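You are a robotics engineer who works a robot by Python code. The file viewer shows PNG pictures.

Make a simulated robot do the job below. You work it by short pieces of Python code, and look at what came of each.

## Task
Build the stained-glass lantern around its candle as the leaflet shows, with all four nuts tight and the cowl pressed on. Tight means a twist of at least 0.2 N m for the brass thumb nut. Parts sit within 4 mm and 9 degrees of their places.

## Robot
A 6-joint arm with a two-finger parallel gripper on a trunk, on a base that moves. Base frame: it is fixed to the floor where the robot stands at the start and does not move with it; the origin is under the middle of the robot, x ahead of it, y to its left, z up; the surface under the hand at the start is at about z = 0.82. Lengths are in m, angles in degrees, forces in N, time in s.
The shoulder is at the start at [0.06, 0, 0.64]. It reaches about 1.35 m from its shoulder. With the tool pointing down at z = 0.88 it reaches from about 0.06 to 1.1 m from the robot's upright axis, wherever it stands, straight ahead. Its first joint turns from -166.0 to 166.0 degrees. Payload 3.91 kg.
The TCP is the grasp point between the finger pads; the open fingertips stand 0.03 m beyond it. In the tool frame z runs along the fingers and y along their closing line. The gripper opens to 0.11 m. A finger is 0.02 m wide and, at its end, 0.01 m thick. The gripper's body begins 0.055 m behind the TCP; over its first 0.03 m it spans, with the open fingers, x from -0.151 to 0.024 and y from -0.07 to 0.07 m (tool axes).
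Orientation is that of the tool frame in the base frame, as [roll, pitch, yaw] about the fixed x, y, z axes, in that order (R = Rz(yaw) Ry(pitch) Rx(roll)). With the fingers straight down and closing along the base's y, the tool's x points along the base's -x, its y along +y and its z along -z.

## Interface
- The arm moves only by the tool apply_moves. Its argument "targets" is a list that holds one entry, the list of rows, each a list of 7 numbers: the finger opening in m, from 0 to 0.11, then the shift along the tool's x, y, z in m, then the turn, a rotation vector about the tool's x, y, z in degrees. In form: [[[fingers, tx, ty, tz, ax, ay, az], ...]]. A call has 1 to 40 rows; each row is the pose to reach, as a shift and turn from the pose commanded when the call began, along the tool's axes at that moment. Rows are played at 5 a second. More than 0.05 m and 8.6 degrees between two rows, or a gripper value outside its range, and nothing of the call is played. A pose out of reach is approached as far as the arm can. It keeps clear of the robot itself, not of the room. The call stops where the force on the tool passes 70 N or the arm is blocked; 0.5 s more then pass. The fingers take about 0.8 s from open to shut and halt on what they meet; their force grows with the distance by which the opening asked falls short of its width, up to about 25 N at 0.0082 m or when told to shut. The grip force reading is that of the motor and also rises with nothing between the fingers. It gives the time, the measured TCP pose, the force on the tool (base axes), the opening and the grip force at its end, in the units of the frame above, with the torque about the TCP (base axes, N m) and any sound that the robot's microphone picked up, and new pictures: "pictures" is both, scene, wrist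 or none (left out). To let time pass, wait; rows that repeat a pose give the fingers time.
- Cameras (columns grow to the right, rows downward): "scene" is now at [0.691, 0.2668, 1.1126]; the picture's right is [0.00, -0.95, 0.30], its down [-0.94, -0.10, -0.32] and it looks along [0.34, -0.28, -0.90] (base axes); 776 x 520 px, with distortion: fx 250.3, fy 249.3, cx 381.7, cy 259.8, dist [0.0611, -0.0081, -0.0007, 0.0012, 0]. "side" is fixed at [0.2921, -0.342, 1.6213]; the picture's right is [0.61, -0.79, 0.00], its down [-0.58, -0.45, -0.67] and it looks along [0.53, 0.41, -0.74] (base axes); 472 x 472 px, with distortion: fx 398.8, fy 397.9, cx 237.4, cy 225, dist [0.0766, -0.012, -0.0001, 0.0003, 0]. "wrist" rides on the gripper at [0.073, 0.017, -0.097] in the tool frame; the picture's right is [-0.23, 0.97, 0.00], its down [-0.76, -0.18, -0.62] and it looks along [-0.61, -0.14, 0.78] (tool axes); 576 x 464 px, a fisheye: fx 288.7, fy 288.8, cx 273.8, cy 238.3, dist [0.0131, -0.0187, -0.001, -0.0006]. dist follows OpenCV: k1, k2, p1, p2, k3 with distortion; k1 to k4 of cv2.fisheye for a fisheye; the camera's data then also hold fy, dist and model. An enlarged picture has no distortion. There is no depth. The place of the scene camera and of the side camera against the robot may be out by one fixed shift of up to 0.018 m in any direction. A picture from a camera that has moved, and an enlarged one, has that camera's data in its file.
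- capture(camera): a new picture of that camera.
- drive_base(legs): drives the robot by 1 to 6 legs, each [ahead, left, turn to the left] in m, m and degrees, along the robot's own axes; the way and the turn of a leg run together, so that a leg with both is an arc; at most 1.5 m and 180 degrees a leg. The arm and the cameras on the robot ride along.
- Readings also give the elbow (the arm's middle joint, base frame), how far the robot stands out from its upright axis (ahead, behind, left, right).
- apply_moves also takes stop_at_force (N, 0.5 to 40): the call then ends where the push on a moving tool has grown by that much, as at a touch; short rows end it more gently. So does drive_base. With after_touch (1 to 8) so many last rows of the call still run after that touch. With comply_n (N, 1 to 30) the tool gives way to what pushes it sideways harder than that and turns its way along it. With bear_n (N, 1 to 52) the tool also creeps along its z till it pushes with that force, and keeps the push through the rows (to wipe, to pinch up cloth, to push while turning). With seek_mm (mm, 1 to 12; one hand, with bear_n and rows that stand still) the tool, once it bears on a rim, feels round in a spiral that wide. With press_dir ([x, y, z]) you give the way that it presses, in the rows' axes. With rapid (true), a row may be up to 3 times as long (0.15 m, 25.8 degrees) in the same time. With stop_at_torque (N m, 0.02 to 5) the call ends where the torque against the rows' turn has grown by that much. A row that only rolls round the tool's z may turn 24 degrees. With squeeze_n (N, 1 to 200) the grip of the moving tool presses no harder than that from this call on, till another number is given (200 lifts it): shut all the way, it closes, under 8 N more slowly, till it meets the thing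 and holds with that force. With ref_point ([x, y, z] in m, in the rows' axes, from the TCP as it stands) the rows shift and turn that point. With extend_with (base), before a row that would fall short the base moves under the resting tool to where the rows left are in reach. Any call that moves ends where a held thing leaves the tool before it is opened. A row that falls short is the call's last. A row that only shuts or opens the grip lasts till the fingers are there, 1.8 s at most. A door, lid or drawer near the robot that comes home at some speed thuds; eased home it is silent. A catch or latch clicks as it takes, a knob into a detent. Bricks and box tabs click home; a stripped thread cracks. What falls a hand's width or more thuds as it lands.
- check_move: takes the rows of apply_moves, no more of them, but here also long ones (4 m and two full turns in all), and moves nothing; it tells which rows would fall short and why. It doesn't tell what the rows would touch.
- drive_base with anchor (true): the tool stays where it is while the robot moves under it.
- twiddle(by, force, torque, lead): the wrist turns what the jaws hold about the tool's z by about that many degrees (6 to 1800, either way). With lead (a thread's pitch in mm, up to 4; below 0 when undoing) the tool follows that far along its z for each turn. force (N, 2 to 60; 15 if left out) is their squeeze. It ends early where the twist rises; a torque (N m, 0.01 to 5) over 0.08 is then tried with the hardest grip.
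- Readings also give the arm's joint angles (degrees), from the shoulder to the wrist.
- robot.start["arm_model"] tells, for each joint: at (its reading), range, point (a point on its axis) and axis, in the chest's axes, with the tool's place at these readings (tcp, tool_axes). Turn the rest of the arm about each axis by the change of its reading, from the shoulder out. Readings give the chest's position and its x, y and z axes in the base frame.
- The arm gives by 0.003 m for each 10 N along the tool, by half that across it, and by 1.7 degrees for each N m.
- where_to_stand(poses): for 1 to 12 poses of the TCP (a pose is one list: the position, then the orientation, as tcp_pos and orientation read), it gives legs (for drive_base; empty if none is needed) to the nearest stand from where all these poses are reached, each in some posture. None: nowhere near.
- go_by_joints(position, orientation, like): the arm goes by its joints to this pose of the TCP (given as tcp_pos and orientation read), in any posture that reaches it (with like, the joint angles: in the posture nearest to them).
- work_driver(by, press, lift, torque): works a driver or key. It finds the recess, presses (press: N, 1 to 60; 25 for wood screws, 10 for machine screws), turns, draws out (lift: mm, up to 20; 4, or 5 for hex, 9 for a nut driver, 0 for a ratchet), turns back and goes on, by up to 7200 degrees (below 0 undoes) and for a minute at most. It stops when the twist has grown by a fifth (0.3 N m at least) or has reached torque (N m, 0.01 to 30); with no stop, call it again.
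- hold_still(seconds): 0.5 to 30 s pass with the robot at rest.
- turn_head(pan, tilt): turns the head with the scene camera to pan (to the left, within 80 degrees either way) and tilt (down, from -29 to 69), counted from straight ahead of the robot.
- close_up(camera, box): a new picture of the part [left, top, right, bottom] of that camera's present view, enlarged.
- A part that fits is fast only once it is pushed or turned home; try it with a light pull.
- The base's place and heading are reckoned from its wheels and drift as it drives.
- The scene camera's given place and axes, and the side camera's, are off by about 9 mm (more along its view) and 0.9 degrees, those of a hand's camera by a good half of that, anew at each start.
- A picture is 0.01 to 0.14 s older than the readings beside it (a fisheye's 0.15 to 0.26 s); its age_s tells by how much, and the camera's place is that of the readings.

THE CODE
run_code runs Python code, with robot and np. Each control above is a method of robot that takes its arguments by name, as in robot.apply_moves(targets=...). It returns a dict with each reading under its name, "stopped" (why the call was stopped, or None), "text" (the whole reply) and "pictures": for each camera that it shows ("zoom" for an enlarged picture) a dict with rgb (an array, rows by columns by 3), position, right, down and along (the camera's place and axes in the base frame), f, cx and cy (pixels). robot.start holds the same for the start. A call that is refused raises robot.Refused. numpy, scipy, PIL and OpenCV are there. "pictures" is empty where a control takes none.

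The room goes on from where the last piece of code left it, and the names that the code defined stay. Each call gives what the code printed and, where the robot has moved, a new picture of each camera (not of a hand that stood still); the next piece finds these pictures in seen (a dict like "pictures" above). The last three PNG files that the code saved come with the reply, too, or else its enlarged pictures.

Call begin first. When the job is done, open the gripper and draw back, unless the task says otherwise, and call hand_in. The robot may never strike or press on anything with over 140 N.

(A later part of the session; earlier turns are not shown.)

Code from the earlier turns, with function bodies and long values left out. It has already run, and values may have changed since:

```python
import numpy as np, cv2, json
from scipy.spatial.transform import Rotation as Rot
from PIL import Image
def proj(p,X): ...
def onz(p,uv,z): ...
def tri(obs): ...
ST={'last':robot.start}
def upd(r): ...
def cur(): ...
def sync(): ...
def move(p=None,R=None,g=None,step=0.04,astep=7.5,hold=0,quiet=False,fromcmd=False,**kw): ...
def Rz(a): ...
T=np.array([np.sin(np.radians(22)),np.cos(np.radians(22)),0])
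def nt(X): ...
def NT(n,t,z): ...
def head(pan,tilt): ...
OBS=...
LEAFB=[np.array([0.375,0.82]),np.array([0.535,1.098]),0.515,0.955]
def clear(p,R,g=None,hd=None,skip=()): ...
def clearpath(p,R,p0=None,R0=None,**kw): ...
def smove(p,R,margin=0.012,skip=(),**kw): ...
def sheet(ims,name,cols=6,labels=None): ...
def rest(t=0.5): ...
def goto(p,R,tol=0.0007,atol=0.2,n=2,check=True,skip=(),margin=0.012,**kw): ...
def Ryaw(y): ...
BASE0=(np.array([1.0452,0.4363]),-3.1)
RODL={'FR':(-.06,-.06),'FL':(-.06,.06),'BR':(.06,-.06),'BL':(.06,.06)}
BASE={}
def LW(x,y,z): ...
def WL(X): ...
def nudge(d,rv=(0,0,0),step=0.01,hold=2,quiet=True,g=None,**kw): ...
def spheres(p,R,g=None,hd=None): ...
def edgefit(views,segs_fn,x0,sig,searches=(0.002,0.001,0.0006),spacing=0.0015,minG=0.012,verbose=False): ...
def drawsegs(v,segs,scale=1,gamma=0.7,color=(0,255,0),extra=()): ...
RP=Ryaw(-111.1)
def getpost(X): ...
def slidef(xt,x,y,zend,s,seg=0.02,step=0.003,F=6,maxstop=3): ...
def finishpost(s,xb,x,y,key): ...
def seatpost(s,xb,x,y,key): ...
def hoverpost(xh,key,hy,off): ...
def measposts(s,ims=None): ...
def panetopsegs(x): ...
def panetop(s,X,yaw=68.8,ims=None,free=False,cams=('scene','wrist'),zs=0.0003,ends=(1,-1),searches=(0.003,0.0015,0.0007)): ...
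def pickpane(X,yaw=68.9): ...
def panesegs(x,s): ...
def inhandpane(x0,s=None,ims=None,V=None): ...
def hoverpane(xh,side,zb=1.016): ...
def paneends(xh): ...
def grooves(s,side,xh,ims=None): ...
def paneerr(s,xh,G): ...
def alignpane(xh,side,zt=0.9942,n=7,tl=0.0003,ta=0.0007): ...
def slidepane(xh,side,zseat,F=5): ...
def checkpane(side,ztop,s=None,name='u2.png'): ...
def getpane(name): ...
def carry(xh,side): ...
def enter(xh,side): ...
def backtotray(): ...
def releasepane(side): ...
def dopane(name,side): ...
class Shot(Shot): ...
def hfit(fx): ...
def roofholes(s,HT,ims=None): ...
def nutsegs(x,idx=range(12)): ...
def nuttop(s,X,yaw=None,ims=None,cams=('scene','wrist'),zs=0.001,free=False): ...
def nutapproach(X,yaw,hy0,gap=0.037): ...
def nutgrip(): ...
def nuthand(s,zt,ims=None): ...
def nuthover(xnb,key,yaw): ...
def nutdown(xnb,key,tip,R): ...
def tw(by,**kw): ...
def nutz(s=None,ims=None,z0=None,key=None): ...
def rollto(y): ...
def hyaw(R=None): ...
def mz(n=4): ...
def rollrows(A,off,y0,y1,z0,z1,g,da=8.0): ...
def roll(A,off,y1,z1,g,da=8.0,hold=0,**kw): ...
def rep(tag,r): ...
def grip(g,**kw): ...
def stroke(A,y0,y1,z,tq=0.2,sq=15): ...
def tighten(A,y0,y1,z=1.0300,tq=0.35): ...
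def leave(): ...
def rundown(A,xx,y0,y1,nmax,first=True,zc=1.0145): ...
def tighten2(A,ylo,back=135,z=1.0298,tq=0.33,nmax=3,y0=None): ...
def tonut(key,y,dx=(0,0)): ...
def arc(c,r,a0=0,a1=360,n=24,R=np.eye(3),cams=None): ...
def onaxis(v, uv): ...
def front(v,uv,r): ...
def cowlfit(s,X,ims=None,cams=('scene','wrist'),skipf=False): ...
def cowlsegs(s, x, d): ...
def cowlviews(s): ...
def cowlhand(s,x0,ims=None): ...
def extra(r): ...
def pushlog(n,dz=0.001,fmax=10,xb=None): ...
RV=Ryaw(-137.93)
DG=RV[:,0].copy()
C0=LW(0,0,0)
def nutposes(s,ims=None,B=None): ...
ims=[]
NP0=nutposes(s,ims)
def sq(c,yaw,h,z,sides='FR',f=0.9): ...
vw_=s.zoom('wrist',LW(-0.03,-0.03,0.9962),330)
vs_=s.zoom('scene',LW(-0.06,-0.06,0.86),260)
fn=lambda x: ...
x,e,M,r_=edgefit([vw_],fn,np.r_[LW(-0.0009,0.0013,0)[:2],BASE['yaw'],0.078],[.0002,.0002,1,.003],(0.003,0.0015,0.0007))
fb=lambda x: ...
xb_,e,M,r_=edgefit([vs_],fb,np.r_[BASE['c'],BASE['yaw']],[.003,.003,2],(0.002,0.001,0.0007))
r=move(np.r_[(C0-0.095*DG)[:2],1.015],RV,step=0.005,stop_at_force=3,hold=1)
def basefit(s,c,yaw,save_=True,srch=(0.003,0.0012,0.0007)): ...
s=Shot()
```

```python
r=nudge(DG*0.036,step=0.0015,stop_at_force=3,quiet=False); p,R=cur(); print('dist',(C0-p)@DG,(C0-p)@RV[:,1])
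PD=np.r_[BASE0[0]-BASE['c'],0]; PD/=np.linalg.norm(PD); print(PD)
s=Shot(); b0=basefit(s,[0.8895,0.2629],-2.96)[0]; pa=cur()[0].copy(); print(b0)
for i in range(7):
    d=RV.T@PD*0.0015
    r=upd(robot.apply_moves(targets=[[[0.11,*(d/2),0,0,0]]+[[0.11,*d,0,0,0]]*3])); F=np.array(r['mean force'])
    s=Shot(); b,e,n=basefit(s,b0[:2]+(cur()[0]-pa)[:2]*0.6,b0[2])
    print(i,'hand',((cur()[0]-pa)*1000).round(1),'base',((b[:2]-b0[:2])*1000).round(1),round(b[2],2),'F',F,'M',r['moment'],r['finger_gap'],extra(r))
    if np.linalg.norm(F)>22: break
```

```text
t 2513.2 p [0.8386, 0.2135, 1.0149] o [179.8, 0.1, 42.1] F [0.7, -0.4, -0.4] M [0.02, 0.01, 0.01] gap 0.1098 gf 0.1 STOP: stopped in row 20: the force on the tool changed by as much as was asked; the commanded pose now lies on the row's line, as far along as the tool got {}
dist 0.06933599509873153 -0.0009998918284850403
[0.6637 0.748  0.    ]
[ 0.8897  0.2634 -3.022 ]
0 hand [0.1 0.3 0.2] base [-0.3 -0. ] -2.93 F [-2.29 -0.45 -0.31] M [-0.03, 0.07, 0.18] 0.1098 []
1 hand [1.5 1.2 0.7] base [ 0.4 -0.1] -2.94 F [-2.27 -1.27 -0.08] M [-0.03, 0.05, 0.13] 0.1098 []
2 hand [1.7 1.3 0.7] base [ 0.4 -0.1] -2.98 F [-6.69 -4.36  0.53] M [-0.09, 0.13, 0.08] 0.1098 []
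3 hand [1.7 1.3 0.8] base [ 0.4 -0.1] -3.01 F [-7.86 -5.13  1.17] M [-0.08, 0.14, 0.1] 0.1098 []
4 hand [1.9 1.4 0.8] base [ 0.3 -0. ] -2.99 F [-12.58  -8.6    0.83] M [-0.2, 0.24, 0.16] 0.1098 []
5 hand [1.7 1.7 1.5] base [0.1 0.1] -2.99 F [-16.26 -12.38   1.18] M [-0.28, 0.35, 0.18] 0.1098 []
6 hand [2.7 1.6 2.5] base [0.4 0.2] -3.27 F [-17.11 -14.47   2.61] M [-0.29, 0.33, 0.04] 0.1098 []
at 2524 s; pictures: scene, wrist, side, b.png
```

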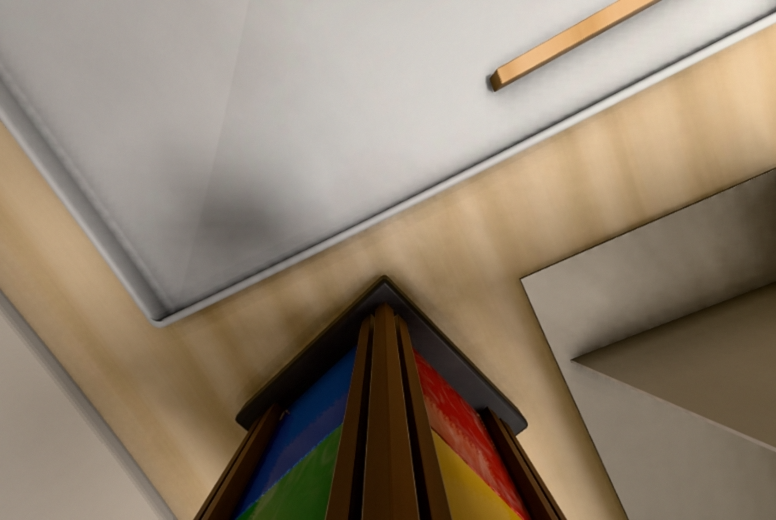

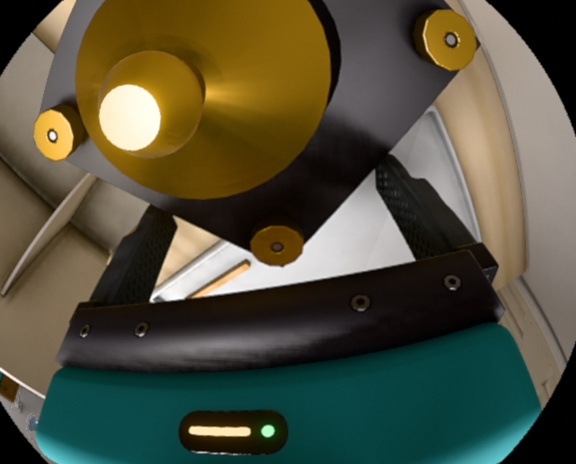

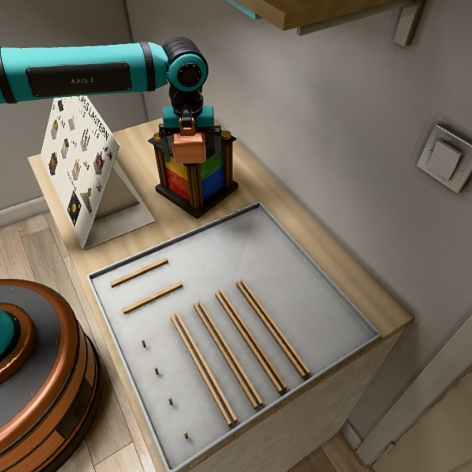

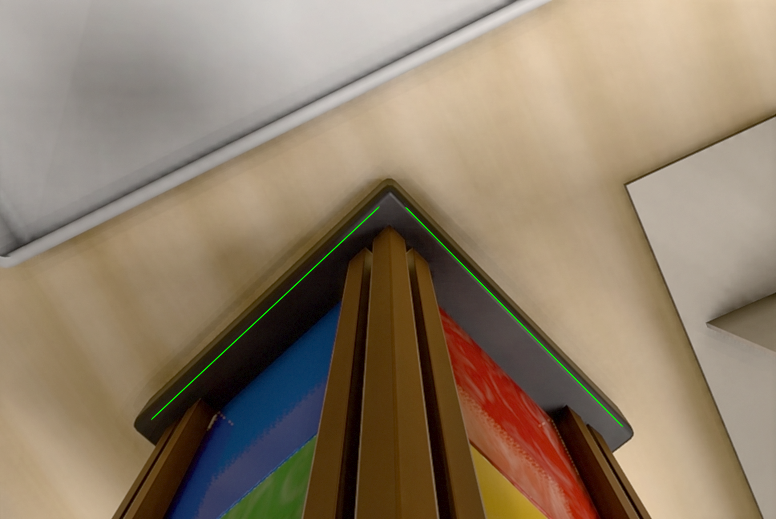

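```python
s=Shot(); ims=[]
for k in('FR','FL','BR'):
    x,e,n=nuttop(s,LW(*RODL[k],1.0105),NP0[k][3],ims,cams=('wrist',),zs=0.002); print(k,((x[:3]-NP0[k][:3])*1000).round(2),round(x[3]-NP0[k][3],1),e,n)
sheet(ims,'s.png')
print(rest(1.5)['mean force'], cur()[0]-pa)
for i in range(8):
    d=-RV.T@PD*0.0015
    r=upd(robot.apply_moves(targets=[[[0.11,*(d/2),0,0,0]]+[[0.11,*d,0,0,0]]*3])); F=np.array(r['mean force']); print(F,((cur()[0]-pa)*1000).round(1),extra(r))
    if np.linalg.norm(F)<1.2: break
s=Shot()
for k in('FR','FL','BR'):
    x,e,n=nuttop(s,LW(*RODL[k],1.0105),NP0[k][3],None,cams=('wrist',),zs=0.002); print(k,((x[:3]-NP0[k][:3])*1000).round(2),round(x[3]-NP0[k][3],1),e,n)
print(basefit(s,b0[:2],b0[2]),b0)
```

```text
FR [0.87 1.75 2.39] -0.1 0.05906147961402683 72
FL [0.39 1.05 0.59] -1.9 0.09482554206427757 66
BR [0.27 1.92 2.74] 0.2 0.05397653912638702 72
[-17.01, -14.44, 2.59] [0.0027 0.0016 0.0025]
[-15.83 -13.36   0.37] [2.8 1.1 2.2] []
[-15.33  -9.54   1.52] [1.7 2.9 1.3] []
[-12.07  -5.89   0.43] [1.3 2.9 1. ] []
[-9.85 -1.18  0.89] [1.3 2.6 1. ] []
[-6.73  0.99  0.75] [1.4 2.4 0.8] []
[-2.26  1.42 -0.59] [1.5 0.1 0.5] []
[0.21 0.   0.18] [-0.6 -0.2  0.8] []
FR [-1.25  1.1   0.3 ] -0.9 0.07786792591578863 66
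FL [-1.07  1.12 -0.2 ] -2.0 0.06705614354732786 66
BR [-0.47  1.82  2.34] 0.0 0.07759215618457363 53
(array([ 0.8894,  0.2639, -3.3455]), np.float64(0.09407878506229042), 195) [ 0.8897  0.2634 -3.022 ]
at 2533 s; pictures: scene, wrist, side, s.png, b.png
```

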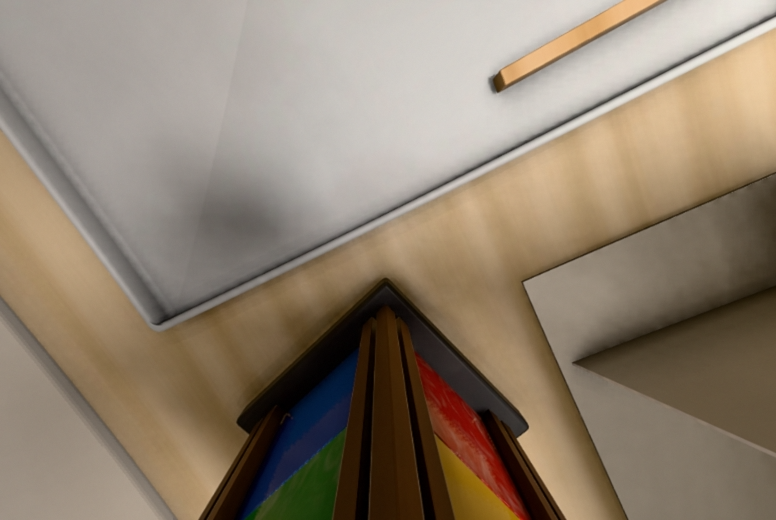

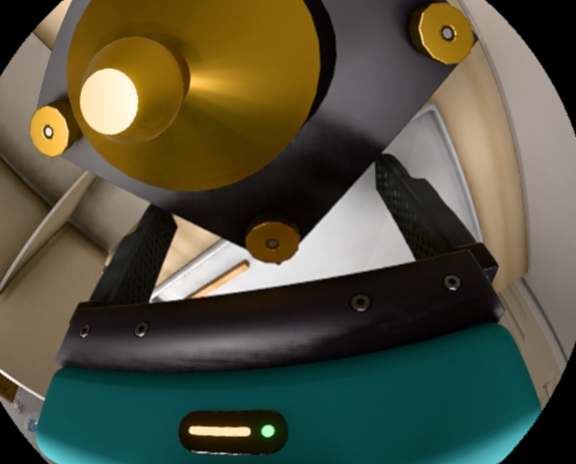

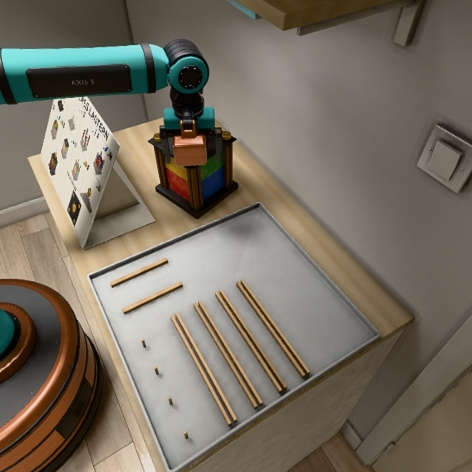

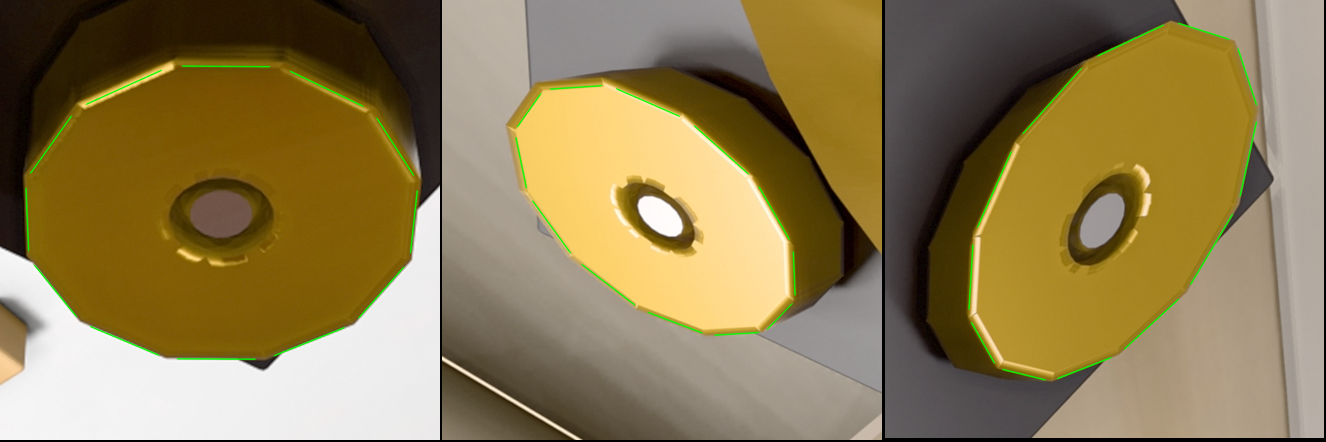

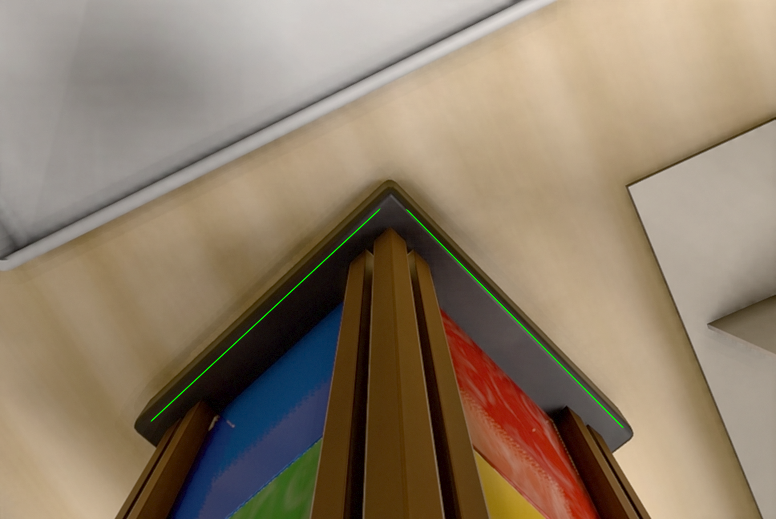

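```python
sync(); r=nudge(-DG*0.03,step=0.005,stop_at_force=5)
s=Shot()
for nm,uv,z in(('foot corner',None,0),): pass
r=nudge([0,0,0.085],step=0.01,stop_at_force=5,quiet=False)
print(LEAFB)
s=Shot()
```

```text
t 2538.9 p [0.8144, 0.194, 1.1013] o [180.0, 0.0, 42.1] F [-0.5, -0.2, 0.3] M [0.03, 0.02, 0.0] gap 0.1098 gf 0.1   {'mean force': [0.15, 0.12, 0.57]}
[array([0.375, 0.82 ]), array([0.534, 1.087]), 0.515, 0.955]
at 2539 s; pictures: scene, wrist, side
```

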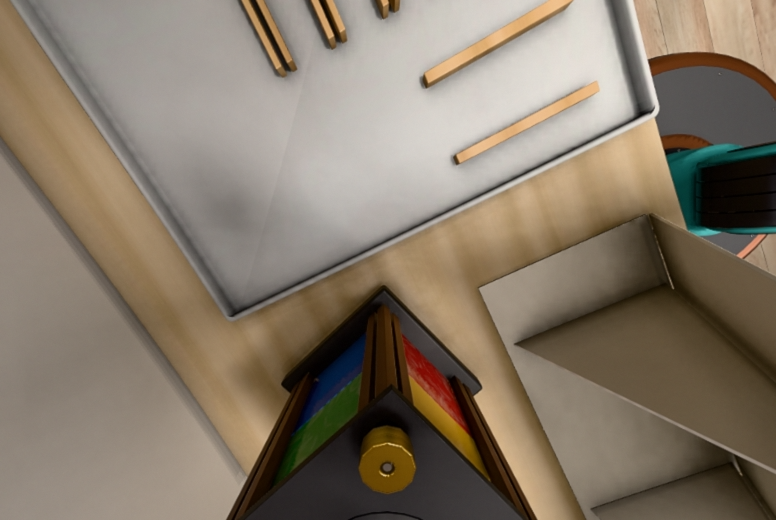

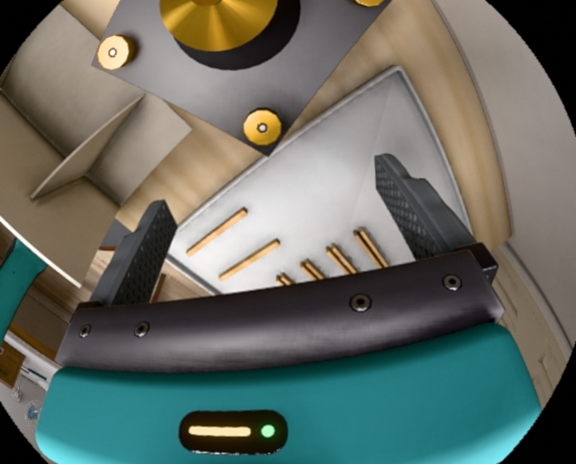

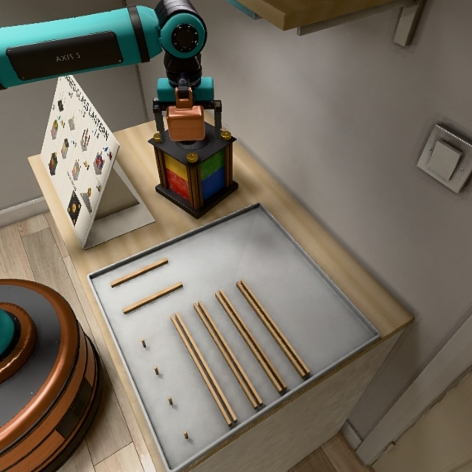

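```python
for nm,uv,z in(('foot corner',(480,288),0.822),('foot back edge',(580,505),0.822),('gusset1',(514,344),0.823),('gusset2',(594,510),0.823),('tray corner',(232,319),0.84),('tray corner2',(658,115),0.84),('rim mid',(440,219),0.84),('bar end',(457,162),0.845),('base corner',(384,286),0.822)):
    print(nm,nt(onz(s.s,uv,z)).round(4))
print(tri([(s.s,(480,288)),(s.w,(192,130))]), nt(tri([(s.s,(514,344)),(s.w,(141,96))])[0]))
print('tray corner tri',nt(tri([(s.s,(232,319)),(s.w,(399,66))])[0]))
def Rlean(uyaw,th,flip=False):
    R=Ryaw(uyaw-90 if not flip else uyaw+90); u=np.array([np.cos(np.radians(uyaw)),np.sin(np.radians(uyaw)),0])
    return Rot.from_rotvec(np.radians(th)*np.cross([0,0,-1.],u)).as_matrix()@R
def tipT(flip=False): return np.array([0,0.01 if not flip else -0.01,0.03])
def lantclear(p,R,c,yaw,g=0.0):
    o=[]; Q=Rz(yaw)
    for k,(P,r_) in spheres(np.array(p,float),R,g,None).items():
        if k in('body','wcam','sidebox'):
            lo,hi={'body':((-.026,-.072,-.125),(.026,.072,-.055)),'wcam':((.06,-.005,-.135),(.105,.04,-.088)),'sidebox':((-.047,-.04,-.14),(-.02,.04,-.075))}[k]
            P=np.stack(np.meshgrid(*[np.linspace(a,b,12) for a,b in zip(lo,hi)]),-1).reshape(-1,3)@R.T+p
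        L=(P-np.r_[c[:2],0])@Q
        for nm,(h,z0,z1) in dict(plate=(0.0825,0.82,0.84),walls=(0.068,0.84,0.992),roof=(0.08,0.99,1.011),cowl=(0.03,1.0,1.085)).items():
            if k=='fing' and nm=='plate': continue
            d=np.linalg.norm(np.maximum(np.maximum(np.array([-h,-h,z0])-L,L-np.array([h,h,z1])),0),axis=1).min()-r_; o.append((round(float(d),3),k,nm))
    return sorted(o)[:3]
OBS['stand']=([0.37,0.515,0.8],[0.605,0.955,0.825]); OBS['rim']=([0.39,0.425,0.8],[0.86,0.44,0.842])
ch0=np.array(ST['last']['chest position']); print(nt(ch0))
c1=BASE['c']+0.06*T[:2]; cE=BASE0[0]
for dt in(0,-0.45,-0.6,-0.7):
    ST['last']['chest position']=ch0+dt*T; print('dt',dt)
    for nm,c,q,uy in(('p1 start',BASE['c'],(-0.028,-0.0825),87),('p1 end',c1,(-0.028,-0.0825),87),('p2 start',c1,(-0.0825,-0.0825),42),('p2 mid',(c1+cE)/2,(-0.0825,-0.0825),42),('p2 end',cE,(-0.0825,-0.0825),42),('p2 end55',cE,(-0.0825,-0.0825),55)):
        R=Rlean(uy,35); P=np.r_[c,0.835]+Rz(-3)@np.r_[q,0]-R@tipT()
        print('  ',nm,clear(P,R,0.0,skip=('rods','cowl','table','stand')),lantclear(P,R,c,-3)[:2])
ST['last']['chest position']=list(ch0)
```

```text
foot corner [0.5731 0.522  0.822 ]
foot back edge [0.5686 0.8466 0.822 ]
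gusset1 [0.5629 0.6037 0.823 ]
gusset2 [0.5553 0.8586 0.823 ]
tray corner [0.8411 0.4292 0.84  ]
tray corner2 [0.3703 0.4243 0.84  ]
rim mid [0.5877 0.4257 0.84  ]
bar end [0.5525 0.3809 0.845 ]
base corner [0.6743 0.4719 0.822 ]
(array([0.7273, 0.2678, 0.8245]), array([0.3888, 0.3888])) [0.5596 0.6059 0.8226]
tray corner tri [0.845  0.4296 0.8352]
[0.0397 0.6359 0.6393]
dt 0
   p1 start [(0.016, 'fing', 'rim'), (0.021, 'head', 'rim'), (0.026, 'fore', 'leaflet')] [(0.012, 'body', 'walls'), (0.013, 'fing', 'walls')]
   p1 end [(-0.005, 'fore', 'leaflet'), (0.016, 'body', 'rim'), (0.043, 'head', 'wall')] [(0.012, 'body', 'walls'), (0.013, 'fing', 'walls')]
   p2 start [(0.016, 'body', 'rim'), (0.022, 'fore', 'leaflet'), (0.024, 'head', 'rim')] [(0.019, 'body', 'walls'), (0.019, 'fing', 'walls')]
   p2 mid [(-0.04, 'fore', 'leaflet'), (0.05, 'head', 'rim'), (0.055, 'body', 'rim')] [(0.019, 'body', 'walls'), (0.019, 'fing', 'walls')]
   p2 end [(-0.041, 'fore', 'leaflet'), (0.091, 'head', 'wall'), (0.114, 'head', 'rim')] [(0.019, 'body', 'walls'), (0.019, 'fing', 'walls')]
   p2 end55 [(-0.03, 'fore', 'leaflet'), (0.074, 'head', 'wall'), (0.118, 'body', 'rim')] [(0.018, 'body', 'walls'), (0.019, 'fing', 'walls')]
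dt -0.45
   p1 start [(0.016, 'fing', 'rim'), (0.021, 'head', 'rim'), (0.038, 'body', 'rim')] [(0.012, 'body', 'walls'), (0.013, 'fing', 'walls')]
   p1 end [(0.016, 'body', 'rim'), (0.043, 'head', 'wall'), (0.054, 'sidebox', 'rim')] [(0.012, 'body', 'walls'), (0.013, 'fing', 'walls')]
   p2 start [(0.016, 'body', 'rim'), (0.024, 'head', 'rim'), (0.05, 'fing', 'rim')] [(0.019, 'body', 'walls'), (0.019, 'fing', 'walls')]
   p2 mid [(0.033, 'fore', 'leaflet'), (0.05, 'head', 'rim'), (0.055, 'body', 'rim')] [(0.019, 'body', 'walls'), (0.019, 'fing', 'walls')]
   p2 end [(-0.013, 'fore', 'leaflet'), (0.091, 'head', 'wall'), (0.114, 'head', 'rim')] [(0.019, 'body', 'walls'), (0.019, 'fing', 'walls')]
   p2 end55 [(0.006, 'fore', 'leaflet'), (0.074, 'head', 'wall'), (0.118, 'body', 'rim')] [(0.018, 'body', 'walls'), (0.019, 'fing', 'walls')]
dt -0.6
   p1 start [(0.016, 'fing', 'rim'), (0.021, 'head', 'rim'), (0.038, 'body', 'rim')] [(0.012, 'body', 'walls'), (0.013, 'fing', 'walls')]
   p1 end [(0.016, 'body', 'rim'), (0.043, 'head', 'wall'), (0.054, 'sidebox', 'rim')] [(0.012, 'body', 'walls'), (0.013, 'fing', 'walls')]
   p2 start [(0.016, 'body', 'rim'), (0.024, 'head', 'rim'), (0.05, 'fing', 'rim')] [(0.019, 'body', 'walls'), (0.019, 'fing', 'walls')]
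   p2 mid [(0.05, 'head', 'rim'), (0.051, 'fore', 'leaflet'), (0.055, 'body', 'rim')] [(0.019, 'body', 'walls'), (0.019, 'fing', 'walls')]
   p2 end [(0.013, 'fore', 'leaflet'), (0.091, 'head', 'wall'), (0.113, 'wrist', 'leaflet')] [(0.019, 'body', 'walls'), (0.019, 'fing', 'walls')]
   p2 end55 [(0.034, 'fore', 'leaflet'), (0.074, 'head', 'wall'), (0.118, 'body', 'rim')] [(0.018, 'body', 'walls'), (0.019, 'fing', 'walls')]
dt -0.7
   p1 start [(0.016, 'fing', 'rim'), (0.021, 'head', 'rim'), (0.038, 'body', 'rim')] [(0.012, 'body', 'walls'), (0.013, 'fing', 'walls')]
   p1 end [(0.016, 'body', 'rim'), (0.043, 'head', 'wall'), (0.054, 'sidebox', 'rim')] [(0.012, 'body', 'walls'), (0.013, 'fing', 'walls')]
   p2 start [(0.016, 'body', 'rim'), (0.024, 'head', 'rim'), (0.05, 'fing', 'rim')] [(0.019, 'body', 'walls'), (0.019, 'fing', 'walls')]
   p2 mid [(0.05, 'head', 'rim'), (0.055, 'body', 'rim'), (0.06, 'fore', 'leaflet')] [(0.019, 'body', 'walls'), (0.019, 'fing', 'walls')]
   p2 end [(0.029, 'fore', 'leaflet'), (0.091, 'head', 'wall'), (0.112, 'wrist', 'leaflet')] [(0.019, 'body', 'walls'), (0.019, 'fing', 'walls')]
   p2 end55 [(0.051, 'fore', 'leaflet'), (0.074, 'head', 'wall'), (0.118, 'body', 'rim')] [(0.018, 'body', 'walls'), (0.019, 'fing', 'walls')]
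at 2539 s; pictures: none, as the robot has not moved
```

```python
def lantpose(s,c,yaw,keys=('FR','FL','BR'),ims=None,yaws=None,cams=('scene','wrist')):
    P=[];Q=[];Y={}
    for k in keys:
        X=np.r_[c[:2],1.0103]+Rz(yaw)@np.r_[RODL[k],0]
        x,e,n=nuttop(s,X,None if yaws is None else yaws[k]+yaw,ims,zs=0.0003,cams=cams)
        if n>40 and e<0.2: P.append(RODL[k]); Q.append(x[:2]); Y[k]=(x[3],x[2])
        else: print('poor',k,e,n)
    P=np.array(P);Q=np.array(Q); a=P-P.mean(0); b=Q-Q.mean(0); th=np.degrees(np.arctan2((a[:,0]*b[:,1]-a[:,1]*b[:,0]).sum(),(a*b).sum()))
    c=Q.mean(0)-Rz(th)[:2,:2]@P.mean(0); res=np.abs(Q-(c+P@Rz(th)[:2,:2].T)).max()
    print('lantern',c.round(4),round(th,2),'res %.2f'%(res*1000),{k:(round((v[0]-th)%30,1),round(v[1]*1000,1)) for k,v in Y.items()}); return c,th
head(0,22)
goto(np.r_[(C0-0.085*DG)[:2],1.10],RV,n=1,step=0.02); s=Shot()
cA,yA=lantpose(s,BASE['c'],BASE['yaw'])
smove(np.r_[(C0-0.19*DG)[:2],1.11],RV,quiet=True)
smove(NT(0.55,0.25,1.12),RP,g=0.0,quiet=True)
smove(NT(0.42,0.15,1.15),RP,quiet=True)
r=head(25,-29)
```

```text
t 2542.1 p [0.825, 0.2041, 1.1003] o [180.0, 0.0, 42.1] F [0.5, -0.5, -0.3] M [0.0, -0.03, 0.02] gap 0.1098 gf 0.1   {'mean force': [0.21, -0.02, -0.11]}
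lantern [0.8889 0.2612] -3.21 res 0.26 {'FR': (np.float64(1.7), np.float64(1010.6)), 'FL': (np.float64(5.8), np.float64(1010.3)), 'BR': (np.float64(23.6), np.float64(1010.2))}
at 2548 s; pictures: scene, wrist, side, 4115_zoom.png, 4116_zoom.png, 4117_zoom.png
```

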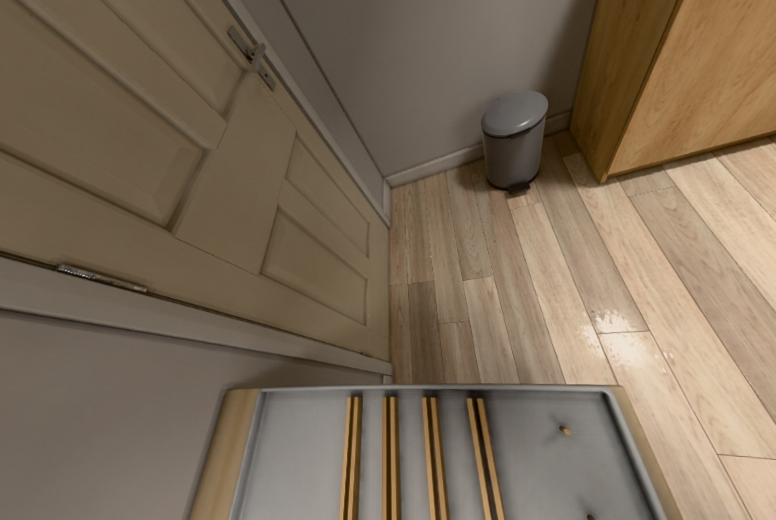

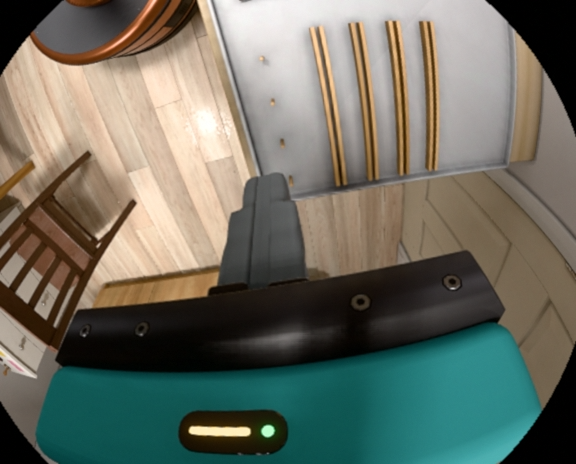

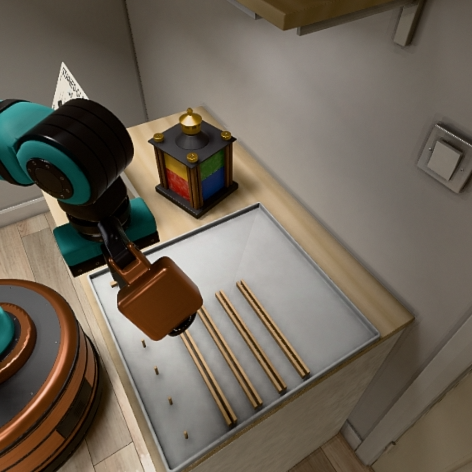

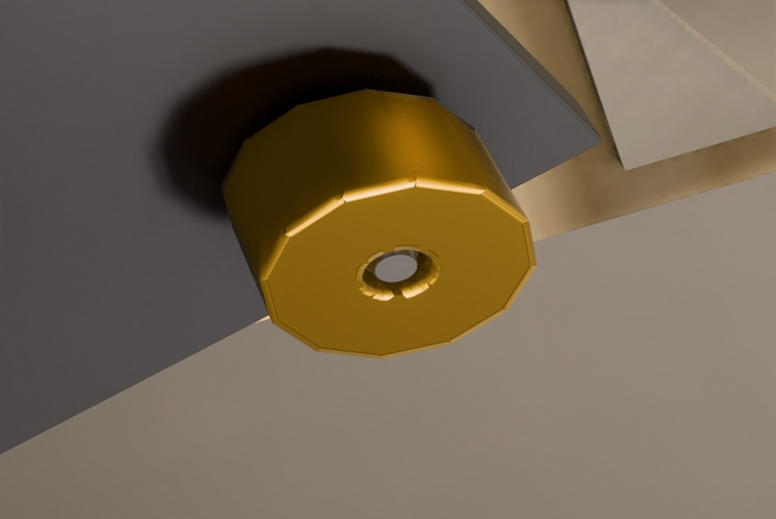

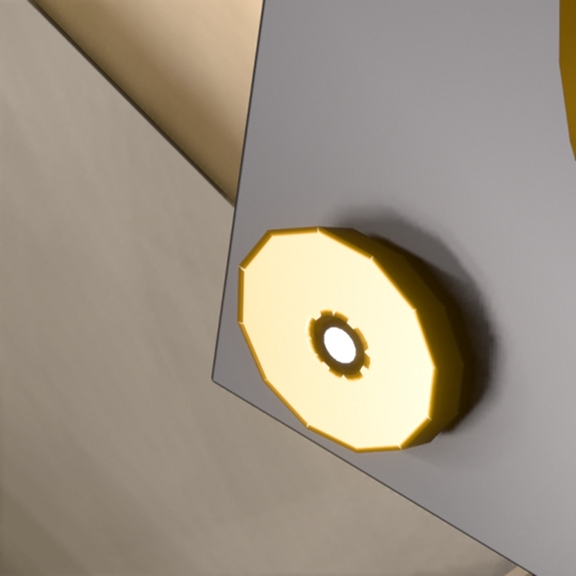

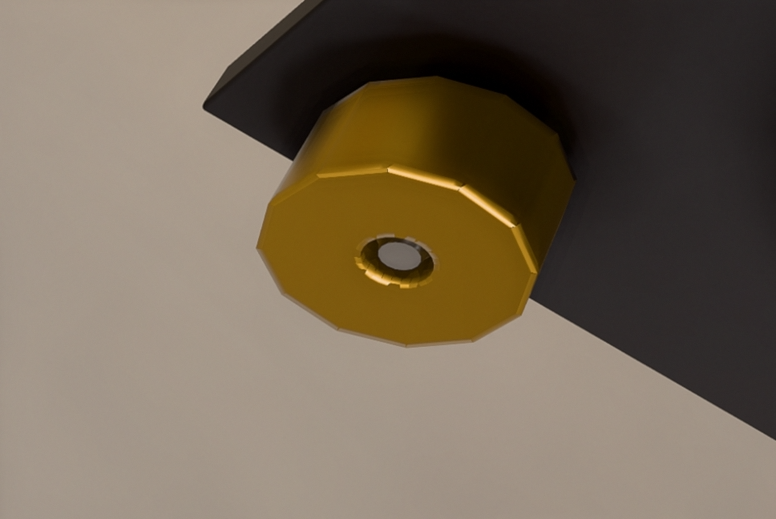

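```python
s=Shot()
tg_=np.array([-0.023,0.636-0.72])
for nm,c_,uv in(('chair leg1',s.w,(135,201)),('chair leg2',s.w,(88,153)),('stick',s.w,(32,162)),('cabinet',s.s,(603,181)),('cabinet2',s.s,(775,137)),('bin',s.s,(518,192))):
    q=nt(onz(c_,uv,0.0)); print(nm,q.round(3),'dist to stand',np.linalg.norm(q[:2]-tg_).round(3))
head(0,10); print(ST['last']['robot x, y, heading'], nt(np.r_[ST['last']['robot x, y, heading'][:2],0]))
```

```text
chair leg1 [-0.436 -0.349  0.   ] dist to stand 0.491
chair leg2 [-0.58  -0.005  0.   ] dist to stand 0.562
stick [-1.023  0.099  0.   ] dist to stand 1.016
cabinet [-0.077 -0.924  0.   ] dist to stand 0.842
cabinet2 [-0.561 -0.931  0.   ] dist to stand 1.003
bin [ 0.244 -0.988  0.   ] dist to stand 0.943
[0.2165, 0.5983, -22.8] [-0.0234  0.6358  0.    ]
at 2550 s; pictures: scene, wrist, side
```

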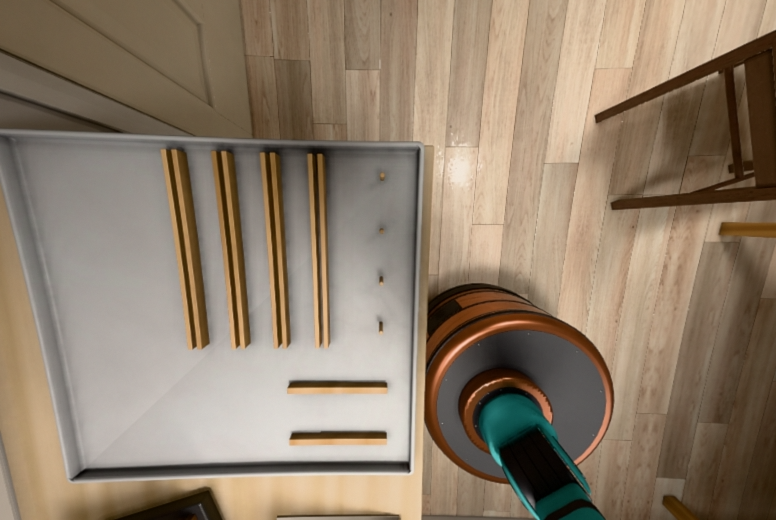

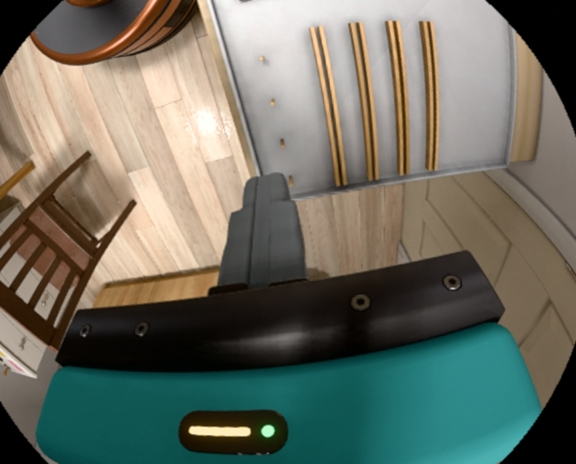

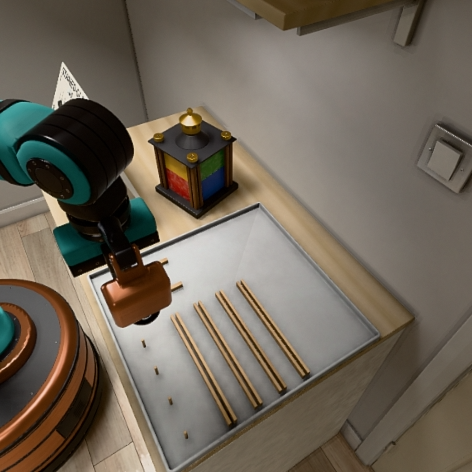

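```python
smove(NT(0.60,0.22,1.08),RP,quiet=True,hold=1)
r=upd(robot.drive_base(legs=[[0,-0.72,0]],anchor=True)); sync(); print(r['text'])
```

```text
clock: 2566.6
tcp_pos: [0.6446, -0.0168, 1.0828]
orientation: [179.7, -0.2, 68.3]
wrist_force: [-1.2, 0.0, 0.0]
moment: [0.01, 0.02, 0.01]
finger_gap: 0.0
grasp_force: 18.2
joint angles: [-29.0, 4.9, 0.0, 83.2, 0.0, 91.5, 117.0]
elbow: [0.0948, -0.066, 1.226]
robot x, y, heading: [-0.055, -0.0533, -23.7]
stands out: [0.683, 0.305, 0.414, 0.305]
chest position: [0.0016, -0.076, 0.6384]
chest axes: [[0.9161, -0.401, -0.0032], [0.401, 0.9161, -0.0012], [0.0034, -0.0001, 1.0]]
head pan, tilt: [0.0, 10.0]
at 2567 s; pictures: scene, wrist, side
```

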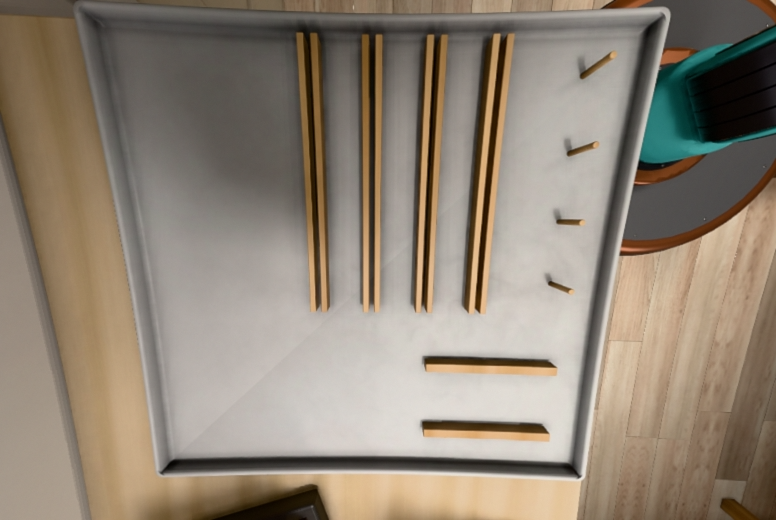

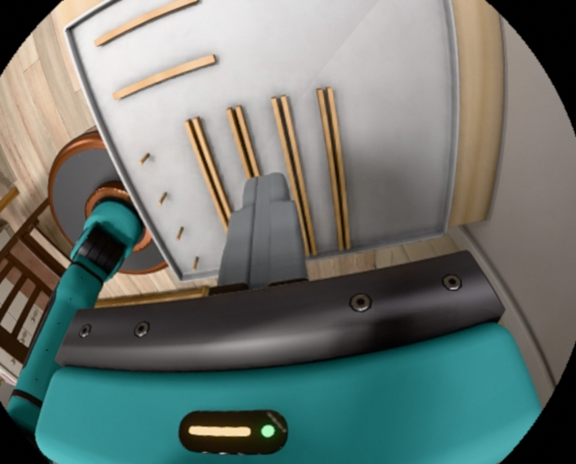

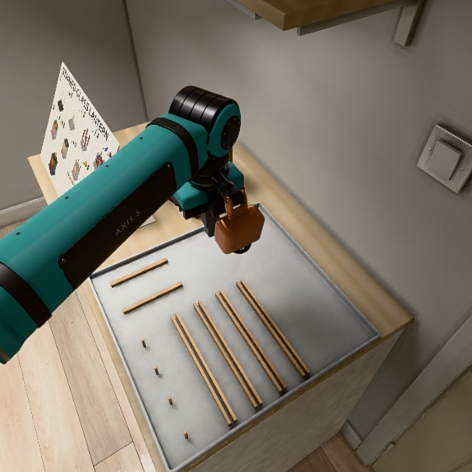

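```python
head(0,22)
smove(np.r_[(C0-0.17*DG)[:2],1.10],RV,g=0.11,quiet=True)
goto(np.r_[(C0-0.095*DG)[:2],1.10],RV,n=1,step=0.02); s=Shot()
for k in('FR','FL','BR'): X=LW(*RODL[k],1.0103); print(k,proj(s.s,X),proj(s.w,X))
```

```text
t 2572.9 p [0.8191, 0.1969, 1.1021] o [179.9, 0.3, 42.1] F [0.1, -0.9, 0.4] M [-0.01, 0.0, -0.01] gap 0.1101 gf 0.0   {'mean force': [-0.16, -0.17, -0.26]}
FR [388.7112 341.904 ] [264.3742 136.4404]
FL [529.915 462.699] [113.029   61.0314]
BR [241.8105 459.1298] [368.6303  -4.6724]
at 2573 s; pictures: scene, wrist, side
```

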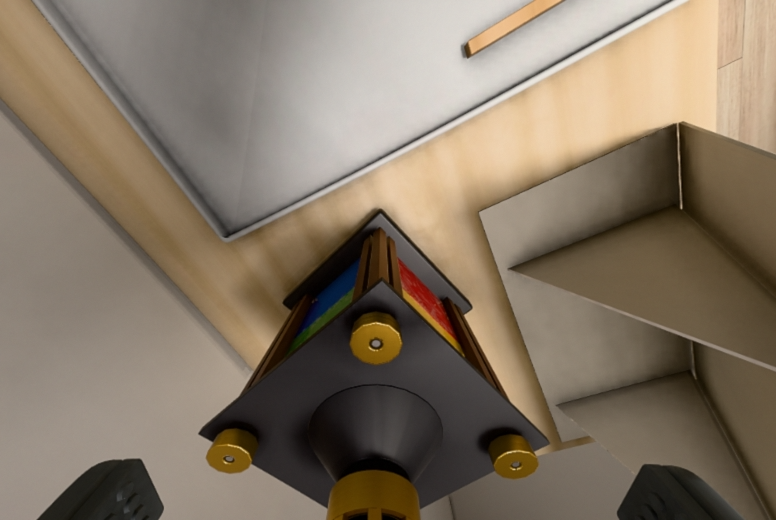

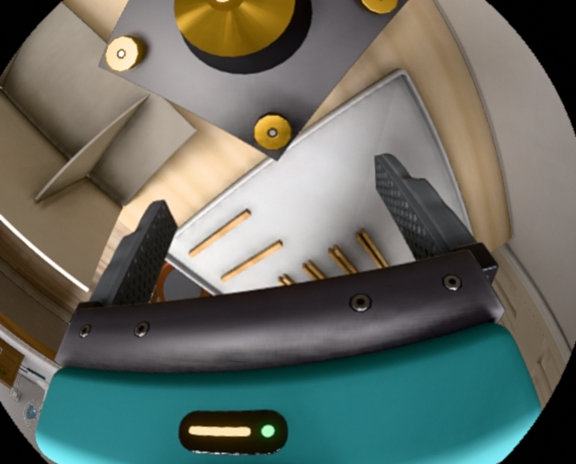

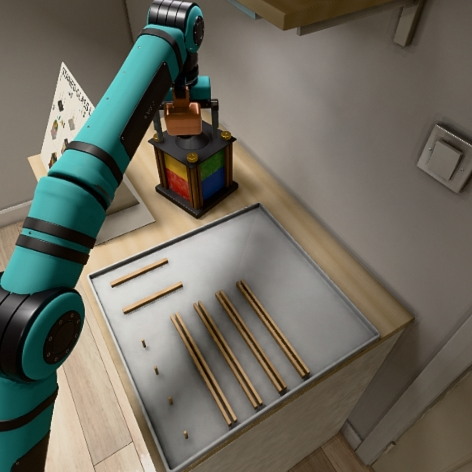

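```python
d=onz(s.s,(376,344),1.0103)-LW(*RODL['FR'],1.0103); print(d)
cB,yB=lantpose(s,BASE['c']+d[:2],-3.2); cB,yB=lantpose(s,cB,yB)
dy=yB-yA; Qd=Rz(dy)[:2,:2]
TGT=cB+Qd@(BASE0[0]-cA); TYAW=BASE0[1]+dy; print('drift',cB-cA,dy,'target',TGT,TYAW,nt(np.r_[TGT,0]))
BASE['c']=cB; BASE['yaw']=yB
dn=nt(np.r_[cB-cA,0]); print(dn)
for k in OBS: OBS[k]=(list(np.array(OBS[k][0])+[dn[0],dn[1],0]),list(np.array(OBS[k][1])+[dn[0],dn[1],0]))
LEAFB[0]=LEAFB[0]+[dn[0],0]; LEAFB[1]=LEAFB[1]+[dn[0],0]; LEAFB[2]+=dn[1]; LEAFB[3]+=dn[1]
print(robot.start['pictures'].keys())
a=robot.start['pictures']['side']['rgb']; b=seen['side']['rgb']
Image.fromarray(np.hstack([cv2.resize(x_[60:260,100:330],None,fx=4,fy=4,interpolation=cv2.INTER_CUBIC) for x_ in(a,b)])).save('a.png')
cs=robot.start['pictures']['side']
for nm,c_,y_ in(('now',cA,yA),('start',BASE0[0],BASE0[1])):
    print(nm,[((proj(cs,np.r_[c_,0.84]+Rz(y_)@np.r_[q,0])-[100,60])*4).round(0) for q in((-.0825,-.0825),(.0825,-.0825),(-.0825,.0825))])
```

```text
[ 0.0052 -0.0037  0.    ]
lantern [0.8952 0.2559] -3.59 res 0.28 {'FR': (np.float64(1.2), np.float64(1010.8)), 'FL': (np.float64(5.1), np.float64(1010.6)), 'BR': (np.float64(21.6), np.float64(1010.2))}
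lantern [0.8953 0.2558] -3.81 res 0.25 {'FR': (np.float64(0.7), np.float64(1010.8)), 'FL': (np.float64(5.5), np.float64(1010.6)), 'BR': (np.float64(22.5), np.float64(1010.3))}
drift [ 0.0064 -0.0054] -0.5918039281103211 target [1.0534 0.4293] -3.691803928110321 [0.8159 0.7927 0.    ]
[ 0.008  -0.0026  0.    ]
dict_keys(['scene', 'wrist', 'side'])
now [array([397., 642.]), array([558., 515.]), array([231., 530.])]
start [array([361., 420.]), array([505., 323.]), array([216., 334.])]
at 2573 s; pictures: a.png
```

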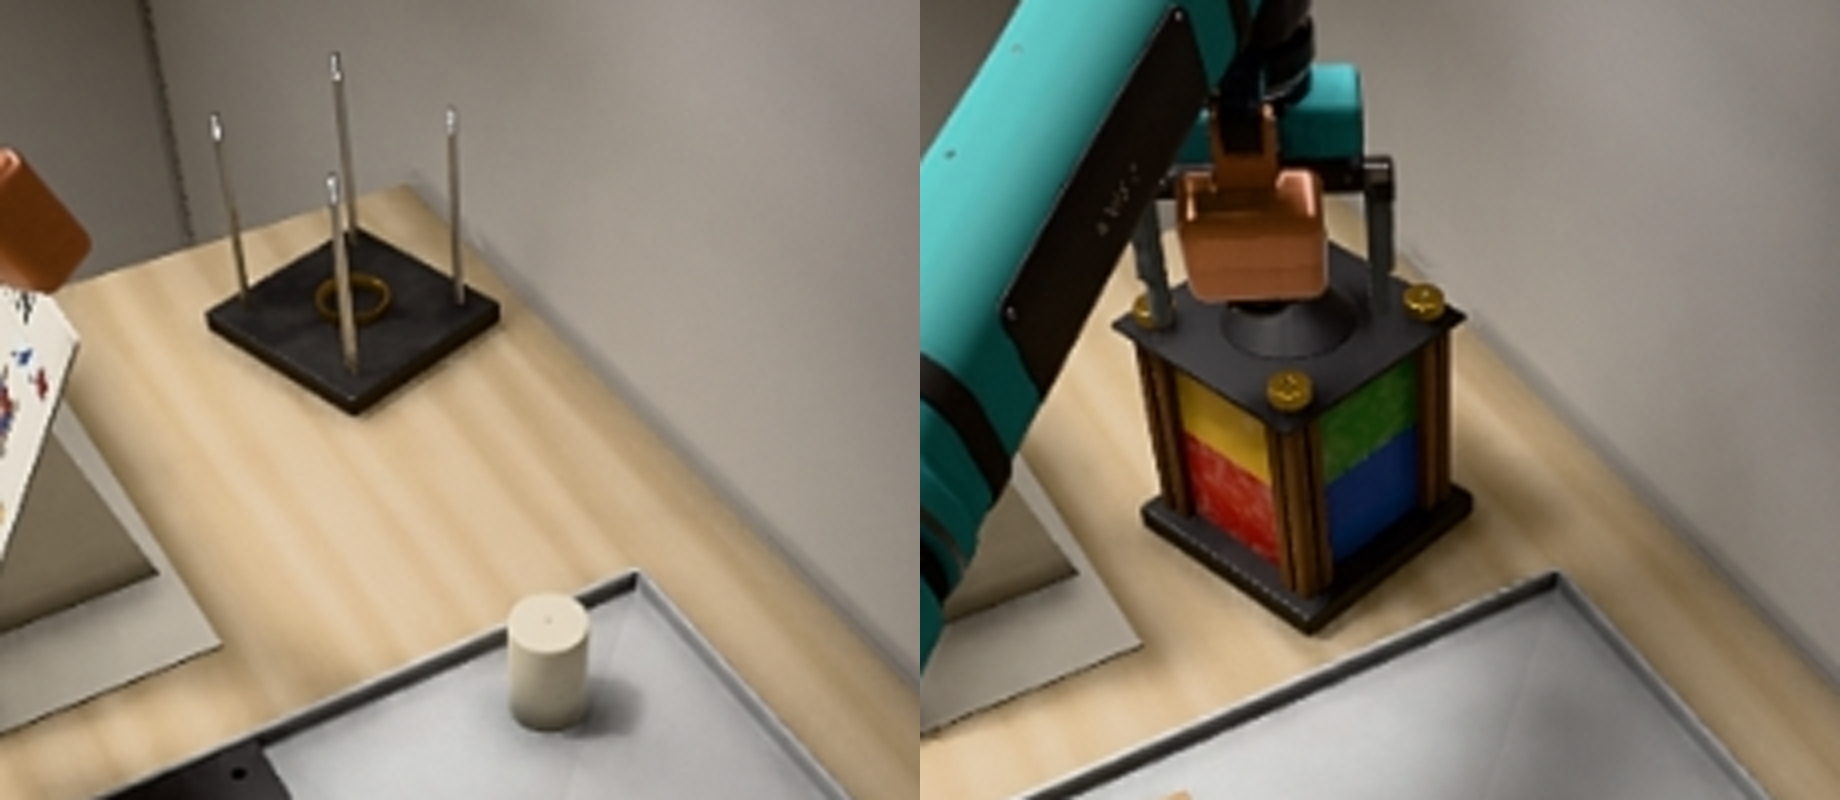

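```python
UY=48; RPu=Rlean(UY,35); U=np.array([np.cos(np.radians(UY)),np.sin(np.radians(UY)),0]); TIP=tipT()
def corner(c,yaw,z=0.835): return np.r_[c[:2],z]+Rz(yaw)@[-0.0825,-0.0825,0]
head(0,10)
SK=('rods','cowl','table','stand')
for f in(0,0.25,0.5,0.75,1):
    c=cB+(TGT-cB)*f; yw=yB+12*np.sin(np.pi*f)**2; P=corner(c,yw)-RPu@TIP-(0.004*U if f==0 else 0)
    print(f,clear(P,RPu,0.0,skip=SK),lantclear(P,RPu,c,yw)[:2], 'lantern n range',round(nt(np.r_[c,0])[0]-0.0825*(np.cos(np.radians(22+yw))+np.sin(np.radians(22+yw))),3))
smove(np.r_[(LW(0,0,0)-0.2*DG)[:2],1.10],RV,quiet=True)
Ppre=corner(cB,yB,0.97)-0.09*U-RPu@TIP
smove(np.r_[Ppre[:2],1.08],Ryaw(UY-90),g=0.0,quiet=True,squeeze_n=200)
print(clearpath(Ppre,RPu,skip=('table',)),lantclear(Ppre,RPu,cB,yB))
r=smove(Ppre,RPu,hold=2); print(r['joint angles'])
p0,R0=cur(); rows=[]
for c,yw in((cB,yB),((cB+TGT)/2,yB),(TGT,TYAW)):
    P=corner(c,yw)-RPu@TIP; rows.append([0]+list(R0.T@(P-p0))+list(np.degrees(Rot.from_matrix(R0.T@RPu).as_rotvec())))
print(robot.check_move(targets=[rows])['text'])
```

```text
0 [(0.007, 'fing', 'rim'), (0.047, 'body', 'rim'), (0.057, 'head', 'rim')] [(0.022, 'body', 'walls'), (0.023, 'fing', 'walls')] lantern n range 0.63
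0.25 [(0.016, 'body', 'rim'), (0.025, 'head', 'rim'), (0.041, 'fing', 'rim')] [(0.019, 'body', 'walls'), (0.019, 'fing', 'walls')] lantern n range 0.646
0.5 [(0.021, 'body', 'rim'), (0.024, 'head', 'rim'), (0.055, 'sidebox', 'rim')] [(0.018, 'body', 'walls'), (0.019, 'fing', 'walls')] lantern n range 0.662
0.75 [(0.07, 'body', 'rim'), (0.072, 'head', 'rim'), (0.072, 'fore', 'leaflet')] [(0.019, 'body', 'walls'), (0.019, 'fing', 'walls')] lantern n range 0.686
1 [(0.04, 'fore', 'leaflet'), (0.084, 'head', 'wall'), (0.12, 'head', 'rim')] [(0.018, 'body', 'walls'), (0.019, 'fing', 'walls')] lantern n range 0.712
(0.073, 'wrist', 'led', np.float64(0.0)) [(0.094, 'fing', 'roof'), (0.109, 'fing', 'walls'), (0.112, 'body', 'roof')]
t 2580.9 p [0.7291, 0.0943, 0.9901] o [145.0, -0.1, 138.1] F [-0.6, 0.2, 0.2] M [0.02, 0.01, -0.02] gap 0.0002 gf 18.5   {'mean force': [0.69, 0.55, -0.41]}
[-31.0, 6.0, 0.0, 95.6, 27.8, 53.7, 37.5]
every row is in reach
at 2581 s; pictures: scene, wrist, side
```

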